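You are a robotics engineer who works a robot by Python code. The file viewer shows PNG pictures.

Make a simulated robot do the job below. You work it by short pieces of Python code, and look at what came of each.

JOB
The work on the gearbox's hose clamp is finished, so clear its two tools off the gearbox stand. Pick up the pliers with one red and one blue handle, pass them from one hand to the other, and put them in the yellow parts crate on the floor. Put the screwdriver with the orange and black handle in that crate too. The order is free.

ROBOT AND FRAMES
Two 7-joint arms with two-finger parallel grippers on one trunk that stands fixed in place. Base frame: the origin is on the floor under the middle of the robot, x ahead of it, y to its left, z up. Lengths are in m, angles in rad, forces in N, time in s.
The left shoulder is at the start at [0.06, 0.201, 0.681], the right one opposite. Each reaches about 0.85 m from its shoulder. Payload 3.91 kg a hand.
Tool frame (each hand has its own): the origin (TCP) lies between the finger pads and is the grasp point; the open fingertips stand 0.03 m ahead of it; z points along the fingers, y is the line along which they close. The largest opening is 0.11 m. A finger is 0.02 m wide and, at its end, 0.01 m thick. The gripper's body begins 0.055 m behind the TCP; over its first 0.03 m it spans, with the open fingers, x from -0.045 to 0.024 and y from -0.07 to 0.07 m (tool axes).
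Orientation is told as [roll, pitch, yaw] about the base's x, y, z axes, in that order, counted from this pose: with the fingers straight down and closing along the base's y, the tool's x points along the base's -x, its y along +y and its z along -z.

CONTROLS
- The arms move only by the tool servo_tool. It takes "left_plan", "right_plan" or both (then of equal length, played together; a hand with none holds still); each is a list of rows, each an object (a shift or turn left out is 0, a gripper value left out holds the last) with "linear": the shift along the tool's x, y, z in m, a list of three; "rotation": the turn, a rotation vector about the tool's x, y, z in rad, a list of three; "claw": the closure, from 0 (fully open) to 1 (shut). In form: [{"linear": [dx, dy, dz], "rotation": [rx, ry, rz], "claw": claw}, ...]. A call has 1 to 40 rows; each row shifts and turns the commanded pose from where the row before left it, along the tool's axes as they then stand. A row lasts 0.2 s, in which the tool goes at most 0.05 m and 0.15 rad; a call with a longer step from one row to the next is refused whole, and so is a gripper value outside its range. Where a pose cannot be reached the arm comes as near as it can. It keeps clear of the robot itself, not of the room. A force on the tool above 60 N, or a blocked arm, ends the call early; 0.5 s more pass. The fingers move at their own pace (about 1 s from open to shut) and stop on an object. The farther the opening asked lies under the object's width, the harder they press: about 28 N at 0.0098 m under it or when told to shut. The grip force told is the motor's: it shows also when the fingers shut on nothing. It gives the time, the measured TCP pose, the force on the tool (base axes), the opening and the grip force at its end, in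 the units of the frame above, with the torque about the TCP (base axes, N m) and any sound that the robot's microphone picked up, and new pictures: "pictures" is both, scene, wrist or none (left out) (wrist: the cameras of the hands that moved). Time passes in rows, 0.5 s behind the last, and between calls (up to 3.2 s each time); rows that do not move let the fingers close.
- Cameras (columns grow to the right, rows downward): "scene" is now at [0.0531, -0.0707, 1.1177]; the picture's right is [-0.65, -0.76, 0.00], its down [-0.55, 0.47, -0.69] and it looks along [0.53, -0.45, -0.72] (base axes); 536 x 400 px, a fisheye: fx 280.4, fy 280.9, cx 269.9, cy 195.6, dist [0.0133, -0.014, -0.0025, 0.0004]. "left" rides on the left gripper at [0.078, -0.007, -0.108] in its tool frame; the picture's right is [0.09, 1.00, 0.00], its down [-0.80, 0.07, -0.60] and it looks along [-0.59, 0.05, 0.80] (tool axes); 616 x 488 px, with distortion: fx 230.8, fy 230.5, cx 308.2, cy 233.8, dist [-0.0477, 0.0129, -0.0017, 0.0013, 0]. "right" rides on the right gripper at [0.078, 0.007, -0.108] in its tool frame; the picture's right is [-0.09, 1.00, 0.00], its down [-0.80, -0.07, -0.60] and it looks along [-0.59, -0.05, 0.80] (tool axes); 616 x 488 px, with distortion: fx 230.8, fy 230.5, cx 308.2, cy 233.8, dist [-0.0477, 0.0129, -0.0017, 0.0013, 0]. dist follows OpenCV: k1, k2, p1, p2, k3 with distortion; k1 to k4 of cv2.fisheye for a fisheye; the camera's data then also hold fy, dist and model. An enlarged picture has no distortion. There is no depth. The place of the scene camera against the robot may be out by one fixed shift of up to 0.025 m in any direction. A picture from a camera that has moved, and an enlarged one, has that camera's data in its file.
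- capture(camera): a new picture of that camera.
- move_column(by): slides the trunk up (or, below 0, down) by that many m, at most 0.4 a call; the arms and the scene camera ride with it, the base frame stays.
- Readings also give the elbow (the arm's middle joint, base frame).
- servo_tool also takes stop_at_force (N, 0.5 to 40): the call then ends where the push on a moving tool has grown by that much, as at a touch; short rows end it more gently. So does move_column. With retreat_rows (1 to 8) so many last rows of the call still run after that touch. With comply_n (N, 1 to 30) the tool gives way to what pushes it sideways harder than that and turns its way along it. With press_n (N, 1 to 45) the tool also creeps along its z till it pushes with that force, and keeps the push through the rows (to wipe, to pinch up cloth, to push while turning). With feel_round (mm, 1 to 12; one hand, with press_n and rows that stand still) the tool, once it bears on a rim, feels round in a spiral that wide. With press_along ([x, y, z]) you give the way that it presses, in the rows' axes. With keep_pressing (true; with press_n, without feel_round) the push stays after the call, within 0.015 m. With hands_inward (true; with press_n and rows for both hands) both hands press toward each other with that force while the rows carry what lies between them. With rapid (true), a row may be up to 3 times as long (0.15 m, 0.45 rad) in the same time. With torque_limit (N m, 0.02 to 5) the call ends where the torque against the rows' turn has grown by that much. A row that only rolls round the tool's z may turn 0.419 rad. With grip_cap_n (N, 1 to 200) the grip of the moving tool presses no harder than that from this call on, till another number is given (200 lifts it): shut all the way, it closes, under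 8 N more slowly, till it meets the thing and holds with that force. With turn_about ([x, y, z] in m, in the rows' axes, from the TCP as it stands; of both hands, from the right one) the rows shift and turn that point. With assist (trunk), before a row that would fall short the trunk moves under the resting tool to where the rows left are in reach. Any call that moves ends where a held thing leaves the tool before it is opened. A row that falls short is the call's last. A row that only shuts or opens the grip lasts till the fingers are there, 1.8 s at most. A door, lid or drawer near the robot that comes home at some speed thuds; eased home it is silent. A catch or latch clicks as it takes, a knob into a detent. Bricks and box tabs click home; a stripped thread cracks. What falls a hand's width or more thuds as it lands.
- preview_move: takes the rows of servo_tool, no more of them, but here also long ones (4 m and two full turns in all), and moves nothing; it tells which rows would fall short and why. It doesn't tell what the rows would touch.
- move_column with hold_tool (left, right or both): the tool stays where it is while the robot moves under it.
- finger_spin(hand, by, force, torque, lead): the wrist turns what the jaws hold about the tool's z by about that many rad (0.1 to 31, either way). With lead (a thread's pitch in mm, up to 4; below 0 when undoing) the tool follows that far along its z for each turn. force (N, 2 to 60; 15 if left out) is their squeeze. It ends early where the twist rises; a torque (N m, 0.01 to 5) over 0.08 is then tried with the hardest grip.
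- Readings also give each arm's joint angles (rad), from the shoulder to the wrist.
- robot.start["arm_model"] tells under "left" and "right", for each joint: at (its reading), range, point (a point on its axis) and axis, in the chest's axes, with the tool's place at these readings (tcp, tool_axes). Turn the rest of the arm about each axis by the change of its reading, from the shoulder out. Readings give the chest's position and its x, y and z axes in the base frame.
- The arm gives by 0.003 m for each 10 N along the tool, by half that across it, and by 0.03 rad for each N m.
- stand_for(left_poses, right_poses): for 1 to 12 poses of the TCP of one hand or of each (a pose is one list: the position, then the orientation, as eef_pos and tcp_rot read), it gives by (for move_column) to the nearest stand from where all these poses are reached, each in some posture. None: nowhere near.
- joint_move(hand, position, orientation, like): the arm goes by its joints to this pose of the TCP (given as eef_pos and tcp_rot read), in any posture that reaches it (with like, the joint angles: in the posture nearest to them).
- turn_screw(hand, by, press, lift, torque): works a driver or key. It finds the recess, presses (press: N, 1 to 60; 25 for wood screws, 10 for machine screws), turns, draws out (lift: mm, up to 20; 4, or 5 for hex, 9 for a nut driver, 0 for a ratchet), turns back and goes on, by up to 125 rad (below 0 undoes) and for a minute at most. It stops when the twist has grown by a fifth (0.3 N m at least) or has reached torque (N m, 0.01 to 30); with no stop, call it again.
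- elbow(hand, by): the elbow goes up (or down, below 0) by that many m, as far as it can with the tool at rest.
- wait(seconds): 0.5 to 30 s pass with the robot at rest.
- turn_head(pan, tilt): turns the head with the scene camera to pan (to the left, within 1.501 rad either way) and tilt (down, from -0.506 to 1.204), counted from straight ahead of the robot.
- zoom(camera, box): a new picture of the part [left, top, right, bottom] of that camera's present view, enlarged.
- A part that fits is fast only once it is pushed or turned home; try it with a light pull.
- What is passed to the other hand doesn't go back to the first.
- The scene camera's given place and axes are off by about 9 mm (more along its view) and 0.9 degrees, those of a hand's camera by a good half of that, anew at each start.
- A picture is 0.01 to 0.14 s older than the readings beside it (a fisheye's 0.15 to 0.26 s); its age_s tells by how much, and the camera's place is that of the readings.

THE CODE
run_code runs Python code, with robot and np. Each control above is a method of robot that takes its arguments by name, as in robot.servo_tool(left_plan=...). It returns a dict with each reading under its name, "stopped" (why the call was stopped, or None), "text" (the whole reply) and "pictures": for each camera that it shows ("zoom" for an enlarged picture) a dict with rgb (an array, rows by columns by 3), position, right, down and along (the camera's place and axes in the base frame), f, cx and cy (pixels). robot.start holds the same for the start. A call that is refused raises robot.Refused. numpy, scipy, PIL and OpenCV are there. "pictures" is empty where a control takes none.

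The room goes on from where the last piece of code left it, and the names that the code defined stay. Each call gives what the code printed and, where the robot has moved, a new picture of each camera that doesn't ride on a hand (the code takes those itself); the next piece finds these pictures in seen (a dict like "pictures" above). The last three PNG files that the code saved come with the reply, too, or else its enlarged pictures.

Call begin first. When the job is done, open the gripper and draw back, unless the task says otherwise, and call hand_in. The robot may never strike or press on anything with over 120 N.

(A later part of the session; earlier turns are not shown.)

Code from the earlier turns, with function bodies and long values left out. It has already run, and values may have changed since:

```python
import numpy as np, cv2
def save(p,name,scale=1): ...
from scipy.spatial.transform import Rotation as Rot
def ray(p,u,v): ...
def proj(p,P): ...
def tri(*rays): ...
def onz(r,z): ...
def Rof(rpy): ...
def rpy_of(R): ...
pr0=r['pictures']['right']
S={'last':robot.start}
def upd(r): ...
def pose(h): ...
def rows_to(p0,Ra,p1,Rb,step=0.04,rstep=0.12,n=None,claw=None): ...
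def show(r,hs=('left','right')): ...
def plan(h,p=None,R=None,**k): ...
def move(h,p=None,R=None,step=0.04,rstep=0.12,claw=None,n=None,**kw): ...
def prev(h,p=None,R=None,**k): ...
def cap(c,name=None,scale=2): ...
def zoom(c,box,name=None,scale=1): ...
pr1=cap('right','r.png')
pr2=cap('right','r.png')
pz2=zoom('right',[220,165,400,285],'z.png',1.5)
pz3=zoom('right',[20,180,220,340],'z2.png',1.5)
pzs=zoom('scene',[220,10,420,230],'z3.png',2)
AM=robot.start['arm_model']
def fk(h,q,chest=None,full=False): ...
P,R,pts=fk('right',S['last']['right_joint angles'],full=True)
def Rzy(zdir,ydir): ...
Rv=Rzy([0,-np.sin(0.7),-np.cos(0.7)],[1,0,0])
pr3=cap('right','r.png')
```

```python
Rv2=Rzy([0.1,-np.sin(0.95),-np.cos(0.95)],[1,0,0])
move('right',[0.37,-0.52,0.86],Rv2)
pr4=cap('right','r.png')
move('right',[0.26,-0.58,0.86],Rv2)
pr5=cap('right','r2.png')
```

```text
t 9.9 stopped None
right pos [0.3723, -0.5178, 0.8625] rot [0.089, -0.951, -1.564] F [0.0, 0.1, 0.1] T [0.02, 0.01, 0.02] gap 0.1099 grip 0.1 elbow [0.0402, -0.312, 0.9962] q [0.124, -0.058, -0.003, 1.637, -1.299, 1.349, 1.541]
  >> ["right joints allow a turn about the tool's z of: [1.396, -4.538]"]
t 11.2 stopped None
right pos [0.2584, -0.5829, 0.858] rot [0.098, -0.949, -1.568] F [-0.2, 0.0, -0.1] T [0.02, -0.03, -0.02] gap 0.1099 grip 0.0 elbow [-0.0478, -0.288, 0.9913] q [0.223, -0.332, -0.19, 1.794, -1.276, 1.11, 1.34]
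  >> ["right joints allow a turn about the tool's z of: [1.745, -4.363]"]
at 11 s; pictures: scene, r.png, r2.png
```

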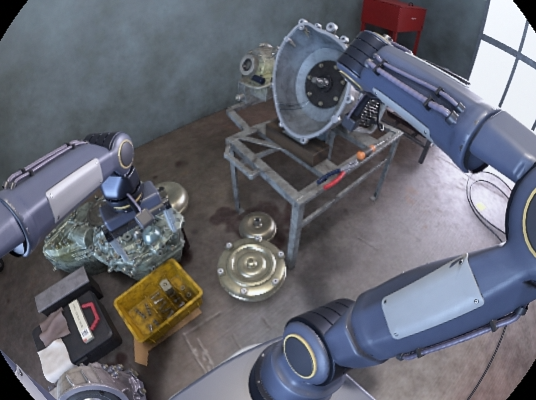

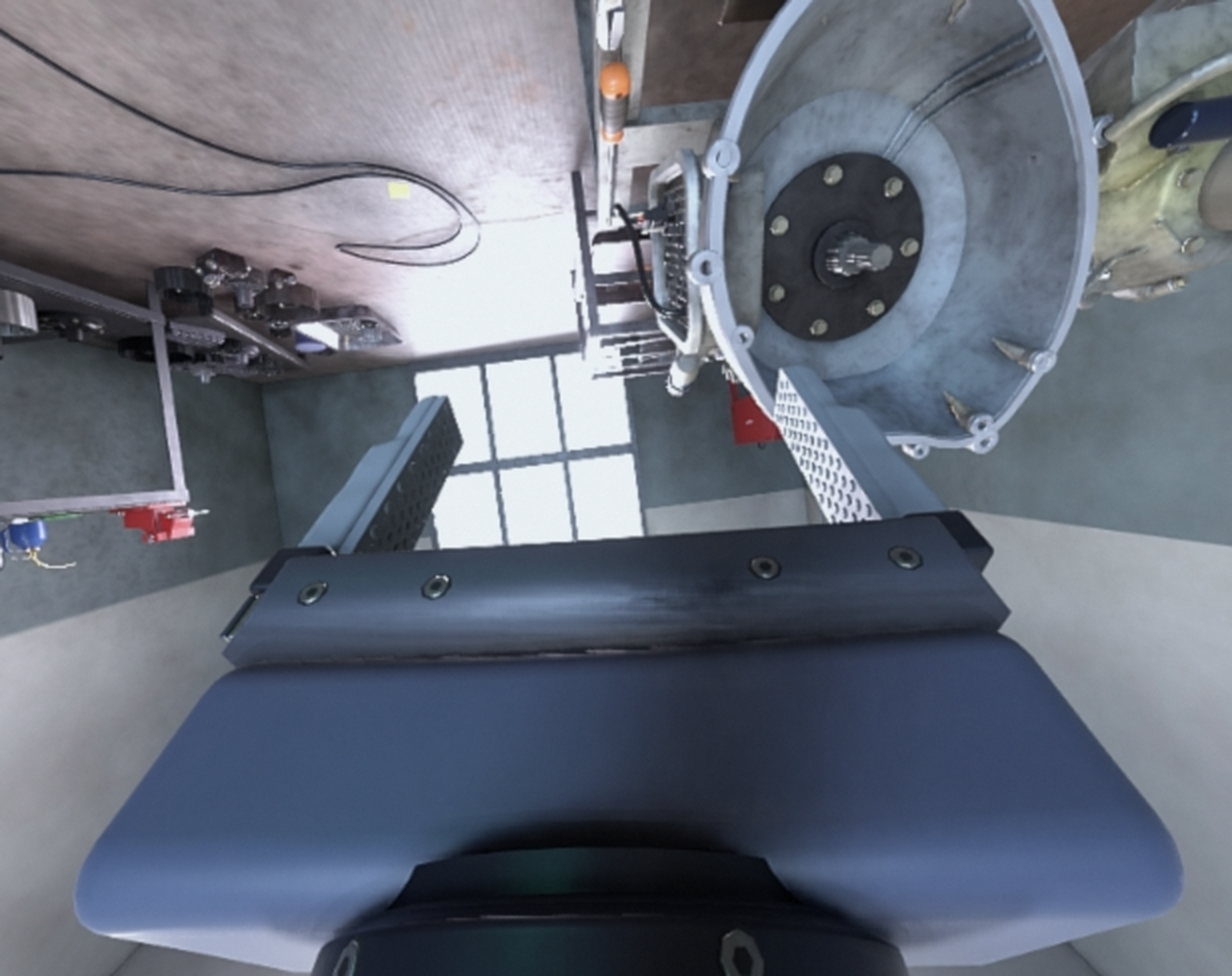

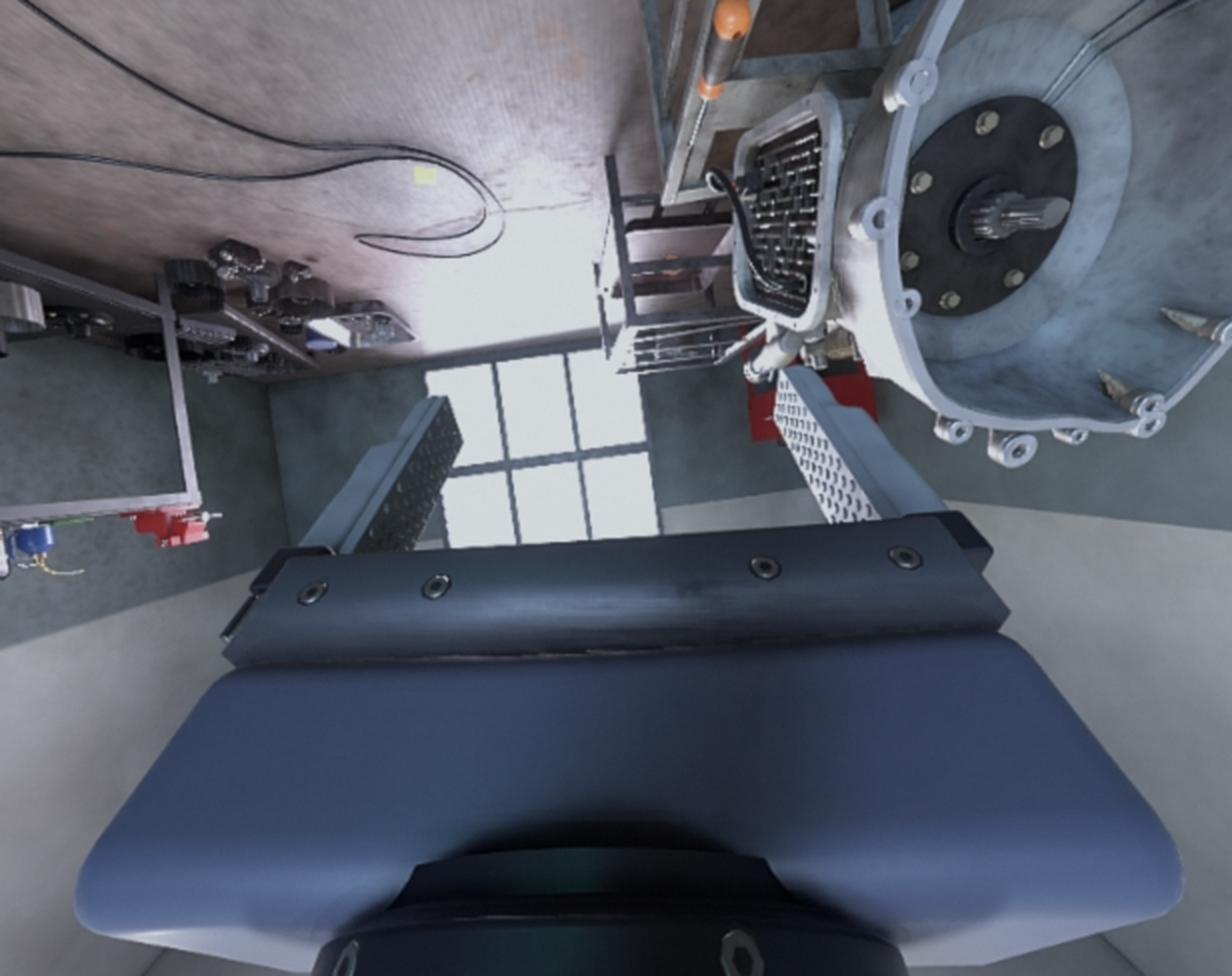

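```python
for n,a,b in [('lug1',(724,157),(920,80)),('lug2',(705,267),(878,217)),('lug3',(745,335),(910,301)),('shaft',(882,256),(1055,213)),('butt',(614,79),(732,18)),('sd front',(612,133),(710,90)),('pan c1',(690,155),(825,95)),('pan c2',(692,350),(810,330)),('hose',(618,207),(710,175)),('hose2',(660,312),(772,285))]:
    print(n,tri(ray(pr4,a[0]/2,a[1]/2),ray(pr5,b[0]/2,b[1]/2)))
print('butt',tri(ray(pr4,614/2,79/2),ray(pr5,732/2,18/2),ray(pr3,690/2,393/2),ray(pr1,231/2,445/2),ray(pr0,31/2,450/2)))
print('front',tri(ray(pr4,612/2,133/2),ray(pr5,710/2,90/2),ray(pr1,148/2,448/2),ray(pr2,316/2,455/2)))
print('red end',tri(ray(pr3,694/2,232/2),ray(pr2,657/2,405/2),ray(pr0,336/2,393/2)))
print('blue end',tri(ray(pr3,744/2,230/2),ray(pr2,657/2,436/2),ray(pr0,354/2,432/2)))
pzs2=zoom('scene',[305,125,405,205],'z.png',2)
```

```text
lug1 (array([ 0.4853, -0.7288,  0.6426]), [0.0003, 0.0003])
lug2 (array([ 0.4699, -0.7644,  0.7104]), [0.0004, 0.0004])
lug3 (array([ 0.5057, -0.7928,  0.7639]), [0.0, 0.0])
shaft (array([ 0.6508, -0.8079,  0.7007]), [0.0005, 0.0005])
butt (array([ 0.4269, -0.8658,  0.4611]), [0.0009, 0.0009])
sd front (array([ 0.4272, -0.9538,  0.4569]), [0.0016, 0.0016])
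pan c1 (array([ 0.4898, -0.8412,  0.5639]), [0.0018, 0.0018])
pan c2 (array([ 0.4834, -0.9139,  0.7473]), [0.002, 0.002])
hose (array([ 0.4273, -0.9959,  0.5279]), [0.0018, 0.0018])
hose2 (array([ 0.4535, -0.9223,  0.6955]), [0.0006, 0.0006])
butt (array([ 0.4284, -0.8668,  0.4622]), [0.0029, 0.0014, 0.0015, 0.0029, 0.0018])
front (array([ 0.427 , -0.9533,  0.4594]), [0.0033, 0.0002, 0.003, 0.0008])
red end (array([ 0.4111, -0.6327,  0.4506]), [0.0008, 0.0017, 0.0013])
blue end (array([ 0.442 , -0.6336,  0.4513]), [0.0009, 0.0009, 0.0012])
at 11 s; pictures: z.png
```

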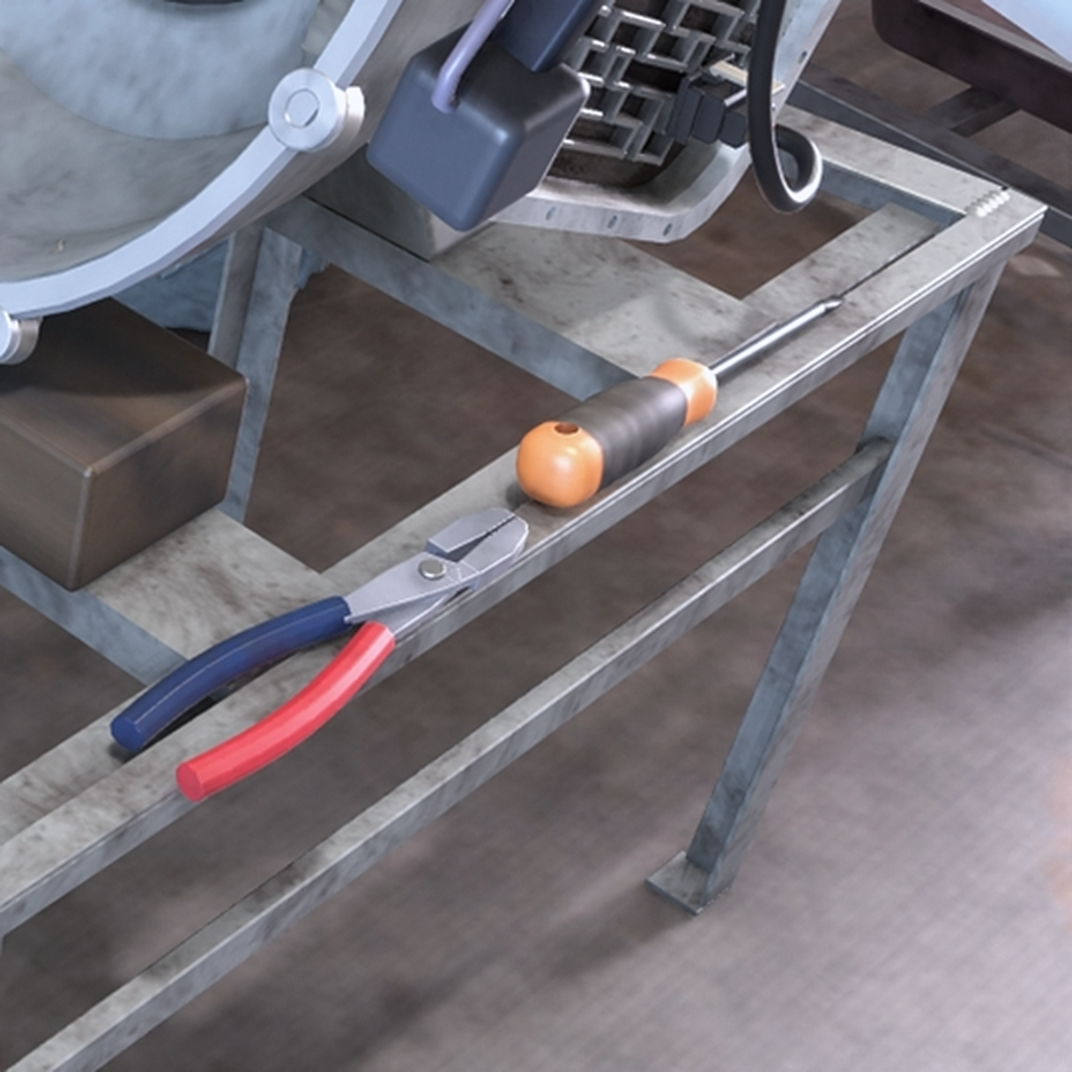

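```python
print('block',tri(ray(pr3,831/2,266/2),ray(pr2,612/2,495/2)),tri(ray(pr3,845/2,335/2),ray(pr2,612/2,495/2)),tri(ray(pr3,845/2,335/2),ray(pr2,526/2,500/2)))
print('block scene',tri(ray(pr3,845/2,335/2),ray(pzs2,88/2,470/2)))
def Rg(th,ph=0.):
    th=np.radians(th);ph=np.radians(ph)
    return Rzy([np.cos(th)*np.sin(ph),-np.sin(th),-np.cos(th)*np.cos(ph)],[-np.cos(ph),0,-np.sin(ph)])
print(Rg(30))
from scipy.optimize import least_squares
def ik(h,P,R,q0=None,chest=None,w=0.003):
    q0=np.array(S['last'][h+'_joint angles'] if q0 is None else q0,float)
    lo,hi=np.array(AM[h]['range']).T
    def f(q):
        p,r=fk(h,q,chest)
        return np.r_[p-P,0.3*Rot.from_matrix(r.T@R).as_rotvec(),w*(q-q0)]
    s=least_squares(f,np.clip(q0,lo+1e-3,hi-1e-3),bounds=(lo,hi))
    e=f(s.x); return s.x.round(2),round(float(np.linalg.norm(e[:3])),4),round(float(np.linalg.norm(e[3:6])/0.3),3)
q0=[0.6,0.4,-0.2,1.2,-0.6,1.0,-2.2]
for P,R in [([0.427,-0.70,0.46],Rg(30)),([0.427,-0.62,0.58],Rg(30)),([0.427,-0.88,0.462],Rg(45,20))]:
    q=ik('right',np.array(P),R,q0);print(q, np.round(fk('right',q[0],full=True)[2][3],3))
    print(robot.stand_for(right_poses=[list(P)+rpy_of(R).tolist()])['text'])
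```

```text
block (array([ 0.5127, -0.6821,  0.447 ]), [0.0014, 0.0014]) (array([ 0.4967, -0.678 ,  0.4935]), [0.0186, 0.0186]) (array([ 0.5432, -0.7757,  0.4408]), [0.022, 0.022])
block scene (array([ 0.5401, -0.7065,  0.4968]), [0.0154, 0.0154])
[[ 0.        -1.         0.       ]
 [-0.8660254  0.        -0.5      ]
 [ 0.5        0.        -0.8660254]]
(array([ 0.64,  0.86, -0.32,  1.17, -0.66,  0.58, -1.89]), 0.0, 0.0) [ 0.265 -0.42   0.835]
by: 0.0
(array([ 0.43,  0.53, -0.3 ,  1.43, -0.77,  0.77, -1.77]), 0.0, 0.0) [ 0.215 -0.368  0.93 ]
by: 0.0
(array([ 0.99,  1.15, -0.15,  0.54, -0.52,  0.36, -2.07]), 0.0001, 0.0) [ 0.229 -0.491  0.721]
by: None
at 11 s; pictures: scene
```

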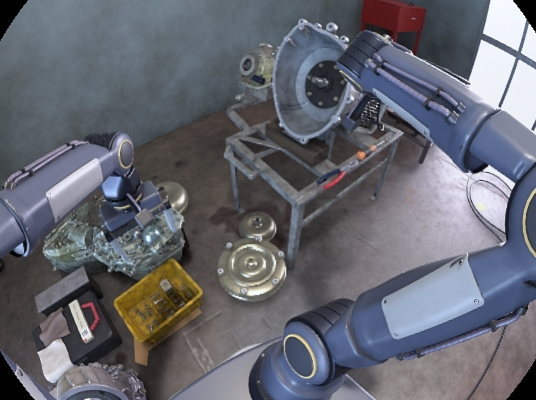

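```python
move('right',[0.33,-0.48,0.68],Rof([0,0,0]))
move('right',[0.38,-0.54,0.62],Rg(25))
move('right',[0.425,-0.64,0.55],Rg(25),step=0.025)
pr6=cap('right','r.png')
```

```text
t 14.6 stopped None
right pos [0.3297, -0.4776, 0.6799] rot [0.001, 0.0, -0.004] F [0.4, -0.4, 0.5] T [0.01, 0.0, -0.04] gap 0.1099 grip 0.0 elbow [0.0878, -0.3156, 1.0021] q [-0.063, 0.082, -0.724, 1.667, -0.237, 1.206, -0.588]
  >> ["right joints allow a turn about the tool's z of: [4.712, -2.443]"]
t 18.0 stopped None
right pos [0.381, -0.5404, 0.619] rot [0.003, 0.441, 1.576] F [0.0, 0.8, 0.3] T [0.0, 0.03, -0.03] gap 0.1099 grip 0.0 elbow [0.1587, -0.3184, 0.9834] q [0.075, 0.297, -0.574, 1.716, -0.681, 0.808, -1.777]
  >> ["right joints allow a turn about the tool's z of: [5.934, -1.222]"]
t 20.1 stopped None
right pos [0.4249, -0.6425, 0.5509] rot [-0.007, 0.435, 1.568] F [0.4, 0.2, -0.9] T [0.01, 0.0, 0.04] gap 0.1099 grip 0.1 elbow [0.2369, -0.3723, 0.9122] q [0.428, 0.616, -0.456, 1.342, -0.457, 0.716, -2.032]
  >> ["right joints allow a turn about the tool's z of: [5.934, -1.222]"]
at 20 s; pictures: scene, r.png
```

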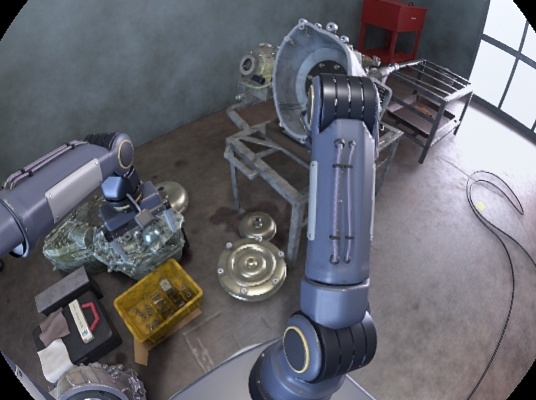

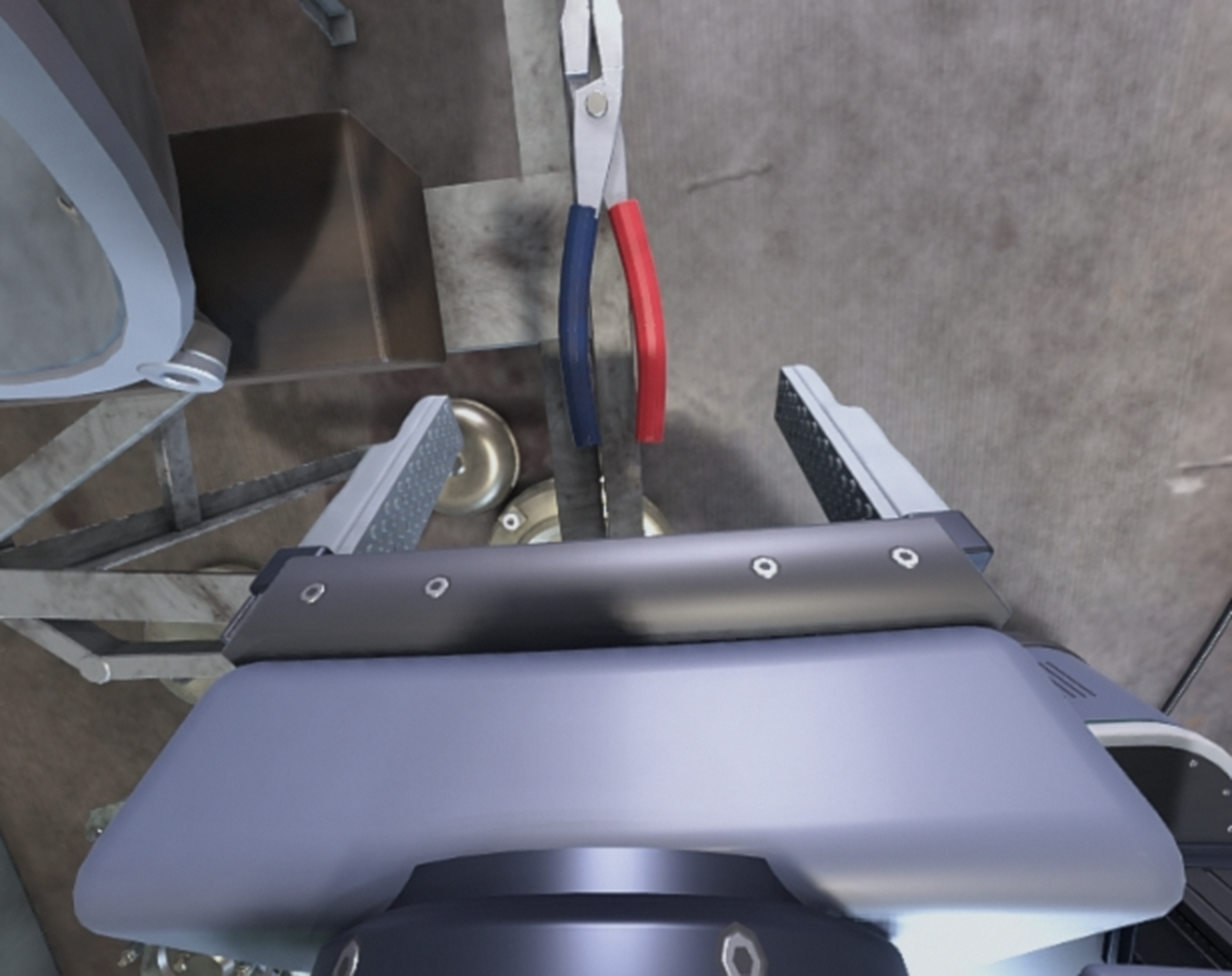

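```python
print('red end',tri(ray(pr6,650/2,441/2),ray(pr2,657/2,405/2),ray(pr0,336/2,393/2)))
print('blue end',tri(ray(pr6,587/2,444/2),ray(pr2,657/2,436/2),ray(pr0,354/2,432/2)))
print('pivot',tri(ray(pr6,596/2,103/2),ray(pr2,491/2,437/2),ray(pr0,137/2,432/2)))
print('red start',tri(ray(pr6,623/2,204/2),ray(pz2,245/1.5,295/1.5)))
print('plate corner',tri(ray(pr6,521/2,177/2),ray(pz2,213/1.5,357/1.5)))
print('block corner',tri(ray(pr6,444/2,362/2),ray(pz2,447/1.5,479/1.5)),tri(ray(pr6,386/2,361/2),ray(pr3,845/2,335/2)))
print('lug0',tri(ray(pr6,180/2,378/2),ray(pr3,936/2,371/2)))
for a,b in [((575,444),(663,440)),((561,370),(666,365)),((559,320),(664,315)),((562,270),(657,265)),((570,208),(638,201)),((574,150),(624,150)),((572,100),(622,100)),((562,30),(622,25))]:
    A=onz(ray(pr6,a[0]/2,a[1]/2),0.451);B=onz(ray(pr6,b[0]/2,b[1]/2),0.451);print(A,B,(A+B)/2,round(np.linalg.norm(A-B),4))
for a in [(640,460),(604,460),(556,460)]: print(onz(ray(pr6,a[0]/2,a[1]/2),0.442))
# fingertip check
P,R=pose('right')
for s in(-1,1): print(proj(pr6,P+R@np.array([0.01,s*0.055,0.03]))*2)
r=upd(robot.wait(seconds=2));show(r)
```

```text
red end (array([ 0.4123, -0.6329,  0.4484]), [0.0007, 0.0017, 0.0012])
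blue end (array([ 0.4443, -0.6339,  0.4484]), [0.0011, 0.0012, 0.0007])
pivot (array([ 0.4255, -0.7848,  0.4574]), [0.0011, 0.0009, 0.001])
red start (array([ 0.418 , -0.7445,  0.4489]), [0.0006, 0.0006])
plate corner (array([ 0.4731, -0.7769,  0.404 ]), [0.0028, 0.0028])
block corner (array([ 0.5189, -0.681 ,  0.4368]), [0.0003, 0.0003]) (array([ 0.5134, -0.6801,  0.5039]), [0.0007, 0.0007])
lug0 (array([ 0.5677, -0.6789,  0.536 ]), [0.0018, 0.0018])
[ 0.4511 -0.6343  0.451 ] [ 0.4065 -0.633   0.451 ] [ 0.4288  -0.63365  0.451  ] 0.0446
[ 0.4544 -0.6716  0.451 ] [ 0.4028 -0.6698  0.451 ] [ 0.4286 -0.6707  0.451 ] 0.0516
[ 0.453  -0.6954  0.451 ] [ 0.4023 -0.6933  0.451 ] [ 0.42765 -0.69435  0.451  ] 0.0507
[ 0.4492 -0.7181  0.451 ] [ 0.4042 -0.7162  0.451 ] [ 0.4267  -0.71715  0.451  ] 0.045
[ 0.4428 -0.7451  0.451 ] [ 0.4111 -0.745   0.451 ] [ 0.42695 -0.74505  0.451  ] 0.0317
[ 0.4386 -0.7696  0.451 ] [ 0.4159 -0.7673  0.451 ] [ 0.42725 -0.76845  0.451  ] 0.0228
[ 0.4376 -0.7903  0.451 ] [ 0.4152 -0.7879  0.451 ] [ 0.4264 -0.7891  0.451 ] 0.0225
[ 0.4394 -0.8187  0.451 ] [ 0.4129 -0.8176  0.451 ] [ 0.42615 -0.81815  0.451  ] 0.0265
[ 0.4188 -0.622   0.442 ]
[ 0.4378 -0.6233  0.442 ]
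[ 0.4634 -0.6252  0.442 ]
[451.22538194 397.67471268]
[782.18468162 370.72726073]
t 22.1 stopped None
left pos [0.4377, -0.0788, 0.6591] rot [0.003, 0.001, -0.002] F [0.0, 0.0, -0.3] T [-0.01, 0.0, 0.0] gap 0.1099 grip 0.0 elbow [0.2309, 0.1302, 0.9666] q [-0.775, 0.768, -0.099, 1.365, -0.209, 1.244, 0.785]
right pos [0.4249, -0.6424, 0.5508] rot [-0.007, 0.435, 1.568] F [-0.6, 0.0, -0.7] T [-0.01, -0.01, 0.03] gap 0.1099 grip 0.1 elbow [0.2369, -0.3723, 0.9122] q [0.428, 0.616, -0.456, 1.342, -0.457, 0.716, -2.032]
at 22 s; pictures: scene
```

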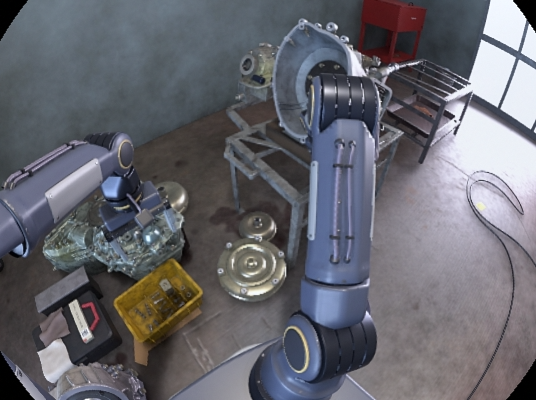

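```python
Rp=Rg(20)
G=np.array([0.428,-0.692,0.449])
Pg=G-0.021*Rp[:,2]
print(Pg)
move('right',Pg+[0,0,0.035],Rp,step=0.015,claw=0.29)
pr7=cap('right','r.png')
for a in [G,G+[0.0255,0,0],G-[0.0255,0,0]]: print(proj(pr7,a)*2)
```

```text
[ 0.428      -0.68481758  0.46873355]
t 23.6 stopped None
right pos [0.4279, -0.6831, 0.5064] rot [0.002, 0.352, 1.567] F [-0.1, -0.8, -0.6] T [-0.01, 0.02, 0.03] gap 0.0781 grip 0.1 elbow [0.2499, -0.4133, 0.8626] q [0.627, 0.766, -0.332, 1.114, -0.335, 0.787, -2.199]
  >> ["right joints allow a turn about the tool's z of: [5.934, -1.047]"]
[618.80105329 405.83307069]
[556.60481743 411.003757  ]
[681.91068814 400.66731614]
at 24 s; pictures: scene, r.png
```

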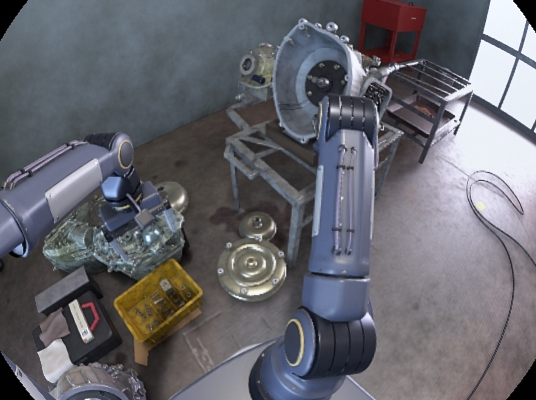

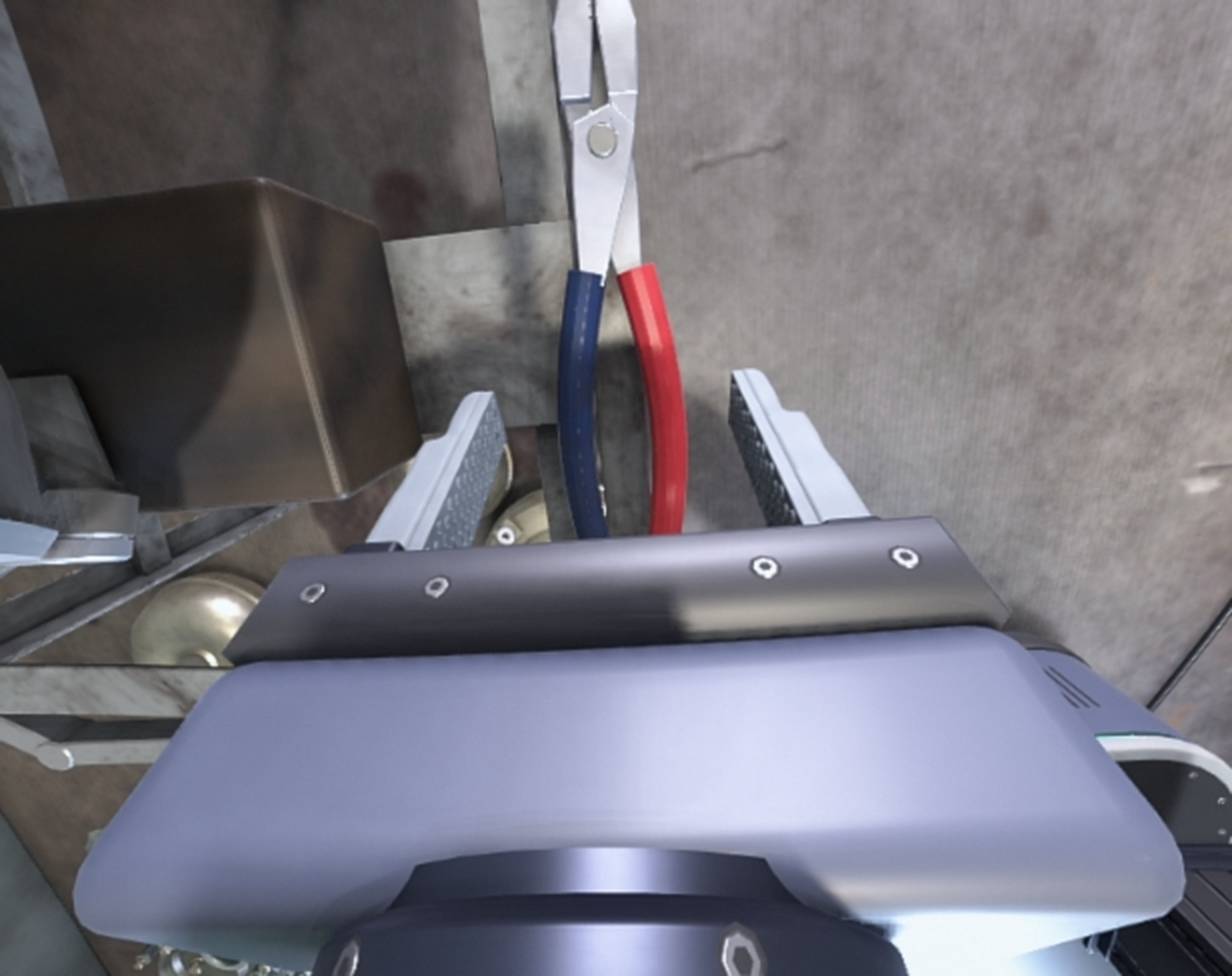

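```python
move('right',[0.4278,-0.686,0.482],Rp,step=0.012)
move('right',[0.4278,-0.686,0.464],Rp,step=0.002,stop_at_force=3)
pr8=cap('right','r.png')
```

```text
t 24.4 stopped None
right pos [0.43, -0.6858, 0.4813] rot [0.004, 0.348, 1.579] F [-1.1, 0.8, 3.3] T [0.08, -0.07, 0.05] gap 0.0777 grip 0.1 elbow [0.2557, -0.4189, 0.8446] q [0.648, 0.813, -0.323, 1.101, -0.335, 0.749, -2.201]
  >> ["right joints allow a turn about the tool's z of: [5.934, -1.047]"]
t 25.4 stopped stopped in row 2 (right hand): the force on the tool changed by as much as was asked; the commanded pose now lies on the row's line, as far along as the tool got
right pos [0.43, -0.6856, 0.4812] rot [0.0, 0.346, 1.574] F [-1.4, 0.7, 2.5] T [0.0, -0.06, -0.02] gap 0.0779 grip 0.1 elbow [0.2562, -0.4196, 0.8473] q [0.649, 0.812, -0.321, 1.105, -0.335, 0.747, -2.199]
  >> ["right joints allow a turn about the tool's z of: [5.934, -1.047]", "stopped in row 2 (right hand): the force on the tool changed by as much as was asked; the commanded pose now lies on the row's line, as far along as the tool got"]
at 25 s; pictures: scene, r.png
```

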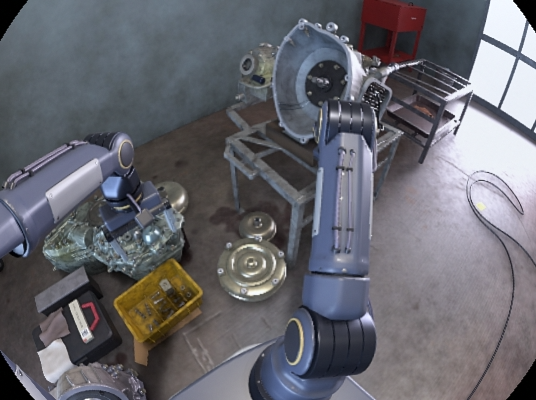

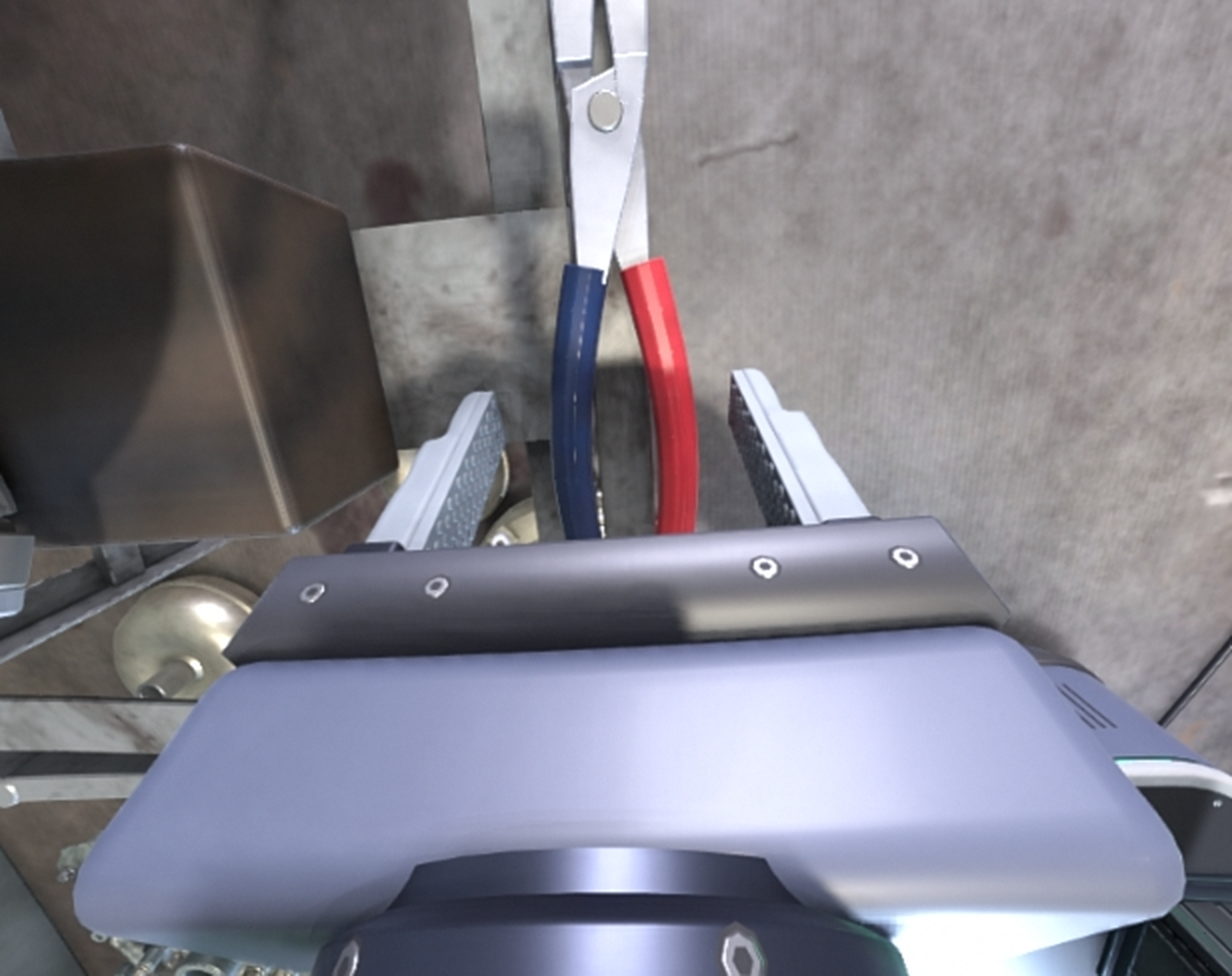

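```python
p8z=zoom('right',[220,150,400,290],'z.png',2)
P,R=pose('right')
move('right',P+[0,0,0.002],R)
for n,a,b,c in [('pivot',(596,103),(602,139),(605,110)),('red start',(637,200),(654,264),(664,259)),('blue start',(571,207),(569,270),(565,265)),('plate c',(521,177),(506,226),(494,213)),('blocktop far',(343,111),(259,179),(181,147)),('blocktop near',(386,361),(340,496),(291,529)),('plate near',(540,344),(537,425),(527,442))]:
    print(n,tri(ray(pr6,a[0]/2,a[1]/2),ray(pr7,b[0]/2,b[1]/2),ray(pr8,c[0]/2,c[1]/2)))
print('pivot',tri(ray(pr8,605/2,110/2),ray(pr2,491/2,437/2)))
print('plate c',tri(ray(pr8,494/2,213/2),ray(pz2,217/1.5,385/1.5)))
print('plate near',tri(ray(pr8,527/2,442/2),ray(pz2,422/1.5,368/1.5)))
```

```text
t 26.0 stopped None
right pos [0.4282, -0.6853, 0.4839] rot [0.003, 0.349, 1.578] F [0.3, -0.1, -0.5] T [-0.01, -0.05, 0.0] gap 0.078 grip 0.0 elbow [0.2556, -0.4225, 0.8497] q [0.649, 0.808, -0.323, 1.105, -0.337, 0.75, -2.201]
  >> ["right joints allow a turn about the tool's z of: [5.934, -1.047]"]
pivot (array([ 0.426 , -0.7827,  0.4611]), [0.0005, 0.0004, 0.0002])
red start (array([ 0.4113, -0.743 ,  0.4587]), [0.0004, 0.0004, 0.0001])
blue start (array([ 0.4418, -0.7443,  0.4544]), [0.0001, 0.0001, 0.0001])
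plate c (array([ 0.4655, -0.7641,  0.4425]), [0.0005, 0.0001, 0.0005])
blocktop far (array([ 0.5171, -0.7696,  0.5008]), [0.0005, 0.0006, 0.0008])
blocktop near (array([ 0.5156, -0.68  ,  0.5023]), [0.0005, 0.0012, 0.0009])
plate near (array([ 0.4648, -0.6856,  0.44  ]), [0.0009, 0.0006, 0.0004])
pivot (array([ 0.4259, -0.7849,  0.4552]), [0.0, 0.0])
plate c (array([ 0.468 , -0.7672,  0.4303]), [0.0002, 0.0002])
plate near (array([ 0.4655, -0.6851,  0.4337]), [0.0007, 0.0007])
at 26 s; pictures: scene, z.png
```

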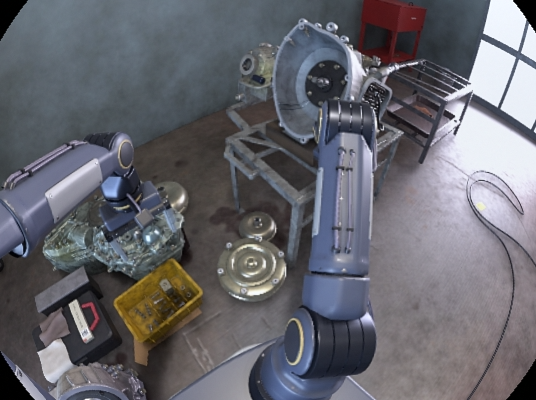

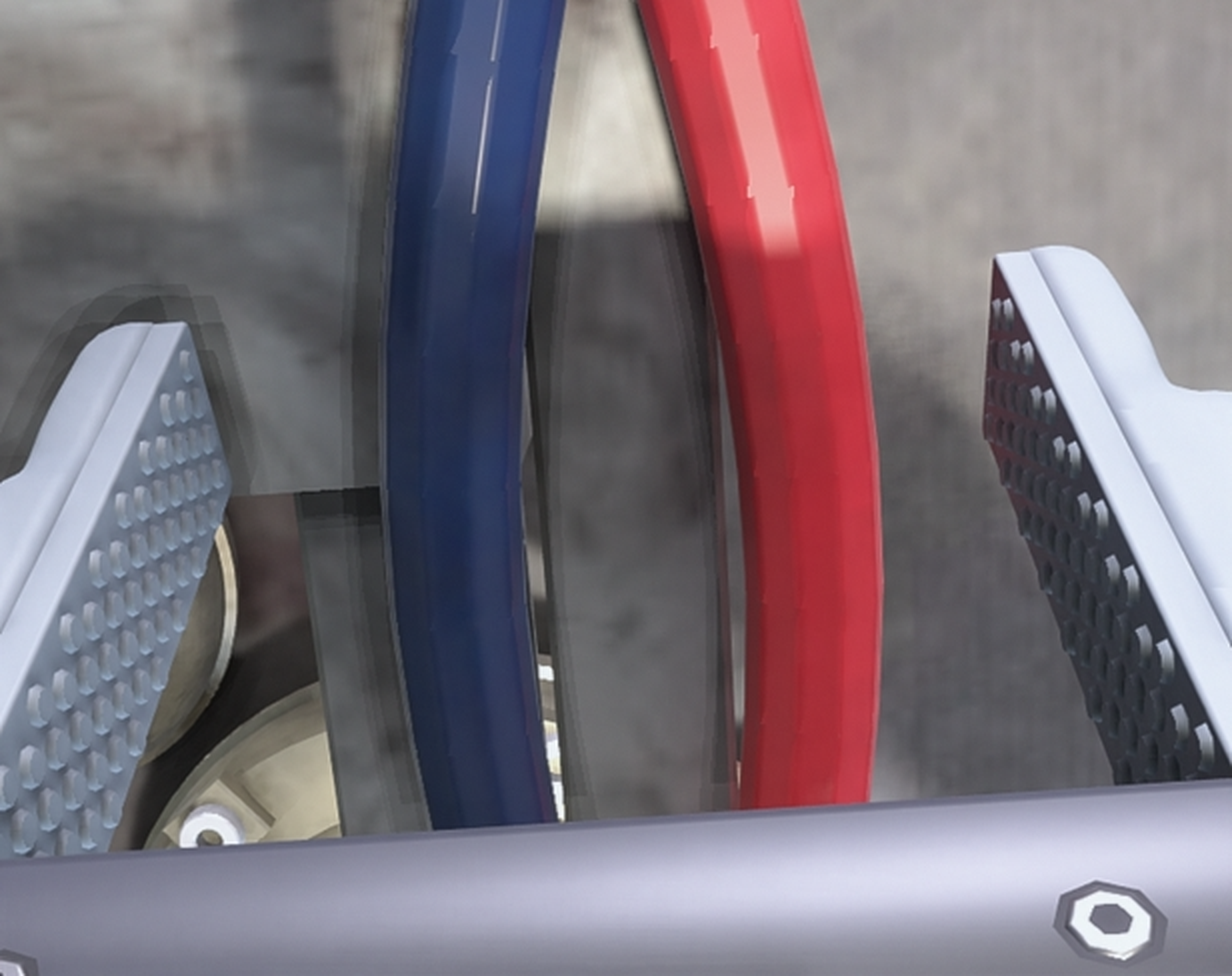

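```python
pa=zoom('right',[215,40,395,270],'z.png',2)
P,R=pose('right')
move('right',P+[0,0.032,0.0],R,step=0.01)
robot.wait(seconds=0.5)
pb=zoom('right',[215,0,395,230],'z2.png',2)
```

```text
t 27.2 stopped None
right pos [0.428, -0.6558, 0.4844] rot [0.002, 0.35, 1.577] F [-0.4, 0.0, -0.5] T [0.0, 0.0, -0.03] gap 0.078 grip 0.2 elbow [0.2559, -0.4048, 0.8663] q [0.576, 0.763, -0.358, 1.232, -0.372, 0.698, -2.122]
  >> ["right joints allow a turn about the tool's z of: [5.934, -1.047]"]
at 28 s; pictures: scene, z.png, z2.png
```

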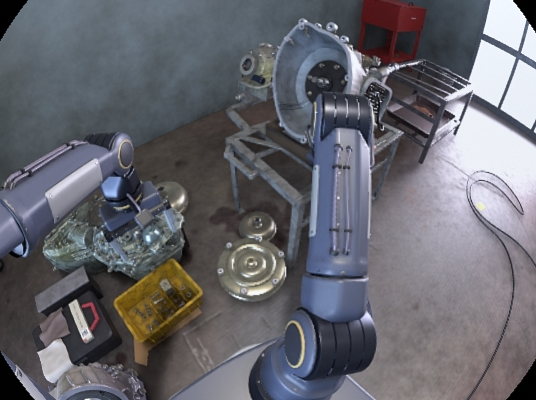

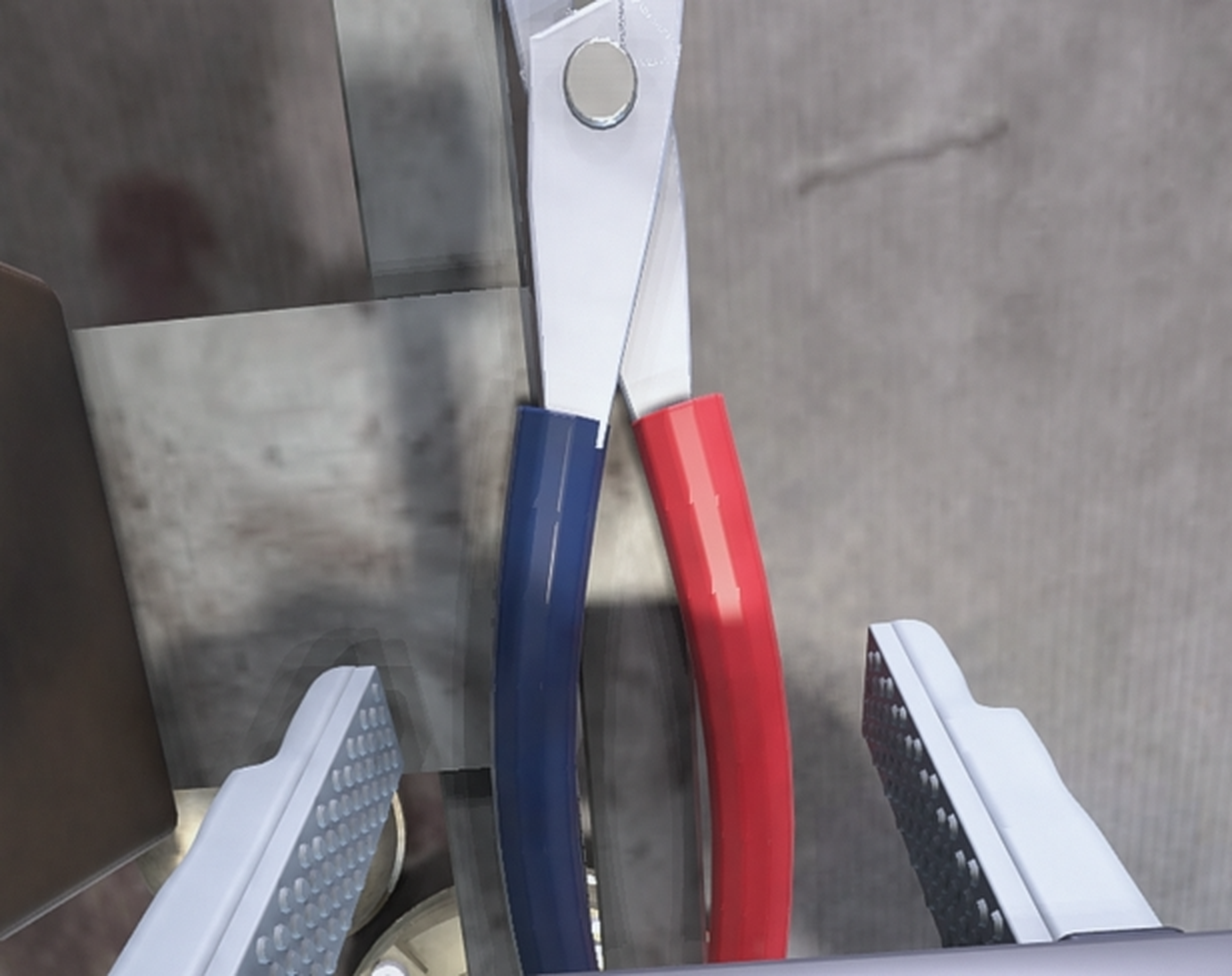

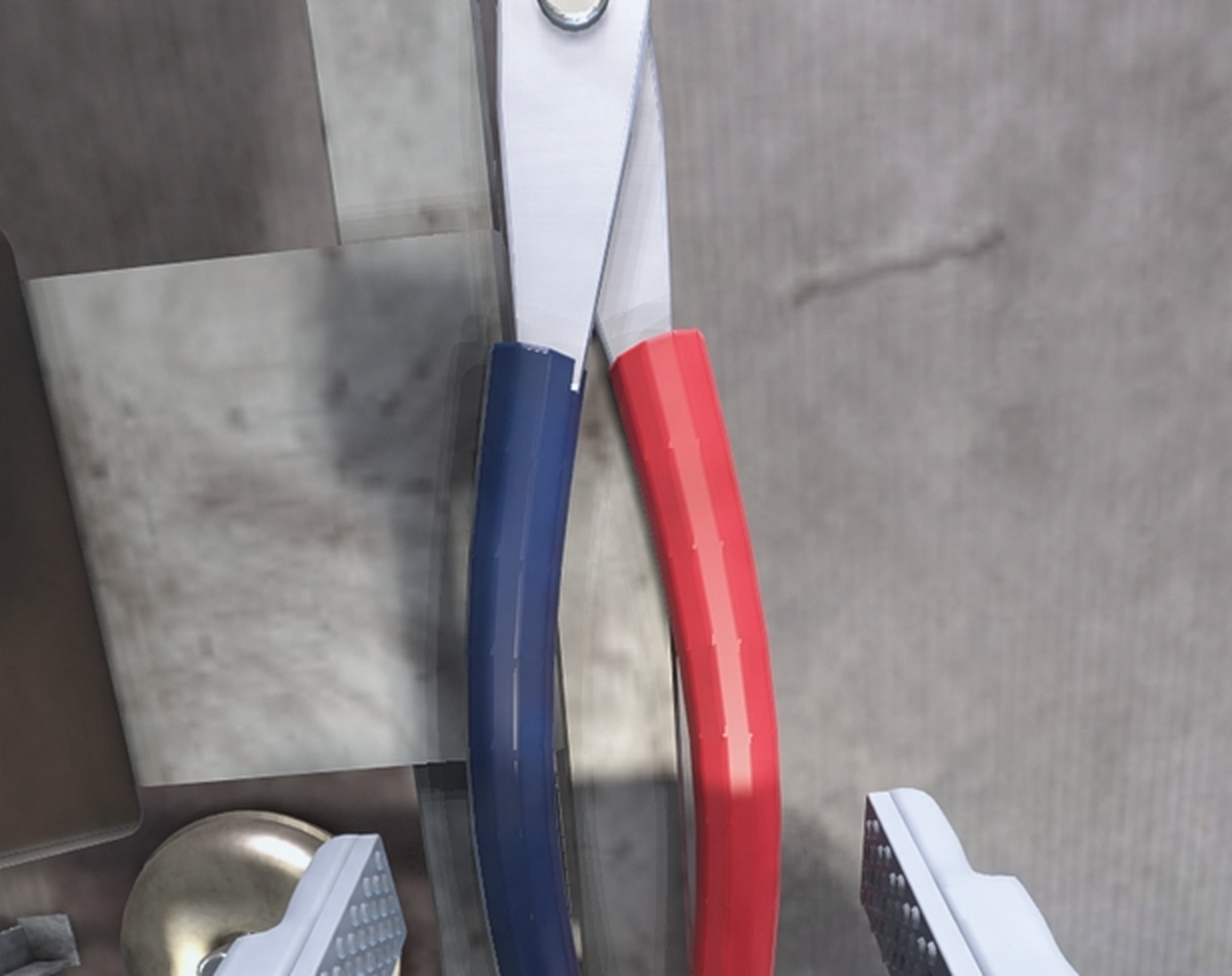

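```python
for n,a,b in [('blue outer',(519,406),(493,343)),('red outer',(722,395),(704,331)),('red inner',(634,422),(611,360)),('white',(600,447),(575,390)),('plate far',(374,299),(341,244)),('plate near',(440,772),(414,765)),('rail2',(444,786),(417,793)),('pivot',(603,128),(575,29))]:
    print(n,tri(ray(pa,a[0]/2,a[1]/2),ray(pb,b[0]/2,b[1]/2)))
P,R=pose('right')
for s in(-1,1):
  for x in (0.01,-0.01):
    Q=P+R@np.array([x,s*0.039,0.03]);print(Q.round(4),proj(pb,Q)*2)
```

```text
blue outer (array([ 0.4402, -0.7431,  0.4607]), [0.0001, 0.0001])
red outer (array([ 0.4104, -0.7423,  0.4599]), [0.0002, 0.0002])
red inner (array([ 0.4237, -0.7396,  0.461 ]), [0.0003, 0.0003])
white (array([ 0.4291, -0.7366,  0.4599]), [0.0003, 0.0003])
plate far (array([ 0.4627, -0.7618,  0.4485]), [0.0002, 0.0002])
plate near (array([ 0.4625, -0.6862,  0.4487]), [0.0003, 0.0003])
rail2 (array([ 0.4654, -0.6808,  0.437 ]), [0.0006, 0.0006])
pivot (array([ 0.4251, -0.7766,  0.462 ]), [0.0003, 0.0003])
[ 0.4671 -0.6753  0.4596] [381.464984   839.34748483]
[ 0.4669 -0.6565  0.4527] [409.23668155 941.0241912 ]
[ 0.3891 -0.6757  0.4597] [862.59605921 800.58207859]
[ 0.3889 -0.6569  0.4529] [855.75781967 907.53245369]
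at 28 s; pictures: none, as the robot has not moved
```

```python
Rp=Rof([0,0.349,1.56])
move('right',[0.4275,-0.665,0.484],Rp,step=0.01)
r=move('right',[0.4275,-0.665,0.474],Rp,step=0.002,stop_at_force=3)
pr9=cap('right','r.png')
```

```text
t 28.2 stopped None
right pos [0.4276, -0.6645, 0.4825] rot [0.006, 0.346, 1.558] F [-0.6, -0.5, 0.8] T [0.0, -0.06, -0.02] gap 0.078 grip 0.0 elbow [0.256, -0.41, 0.8632] q [0.595, 0.778, -0.351, 1.194, -0.36, 0.721, -2.128]
  >> ["right joints allow a turn about the tool's z of: [5.934, -1.047]"]
t 29.6 stopped None
right pos [0.4277, -0.664, 0.4742] rot [-0.002, 0.351, 1.555] F [-0.2, -0.2, 0.8] T [0.04, -0.01, 0.01] gap 0.078 grip 0.1 elbow [0.2593, -0.4111, 0.8603] q [0.599, 0.792, -0.353, 1.199, -0.363, 0.693, -2.119]
  >> ["right joints allow a turn about the tool's z of: [5.934, -1.047]"]
at 30 s; pictures: scene, r.png
```

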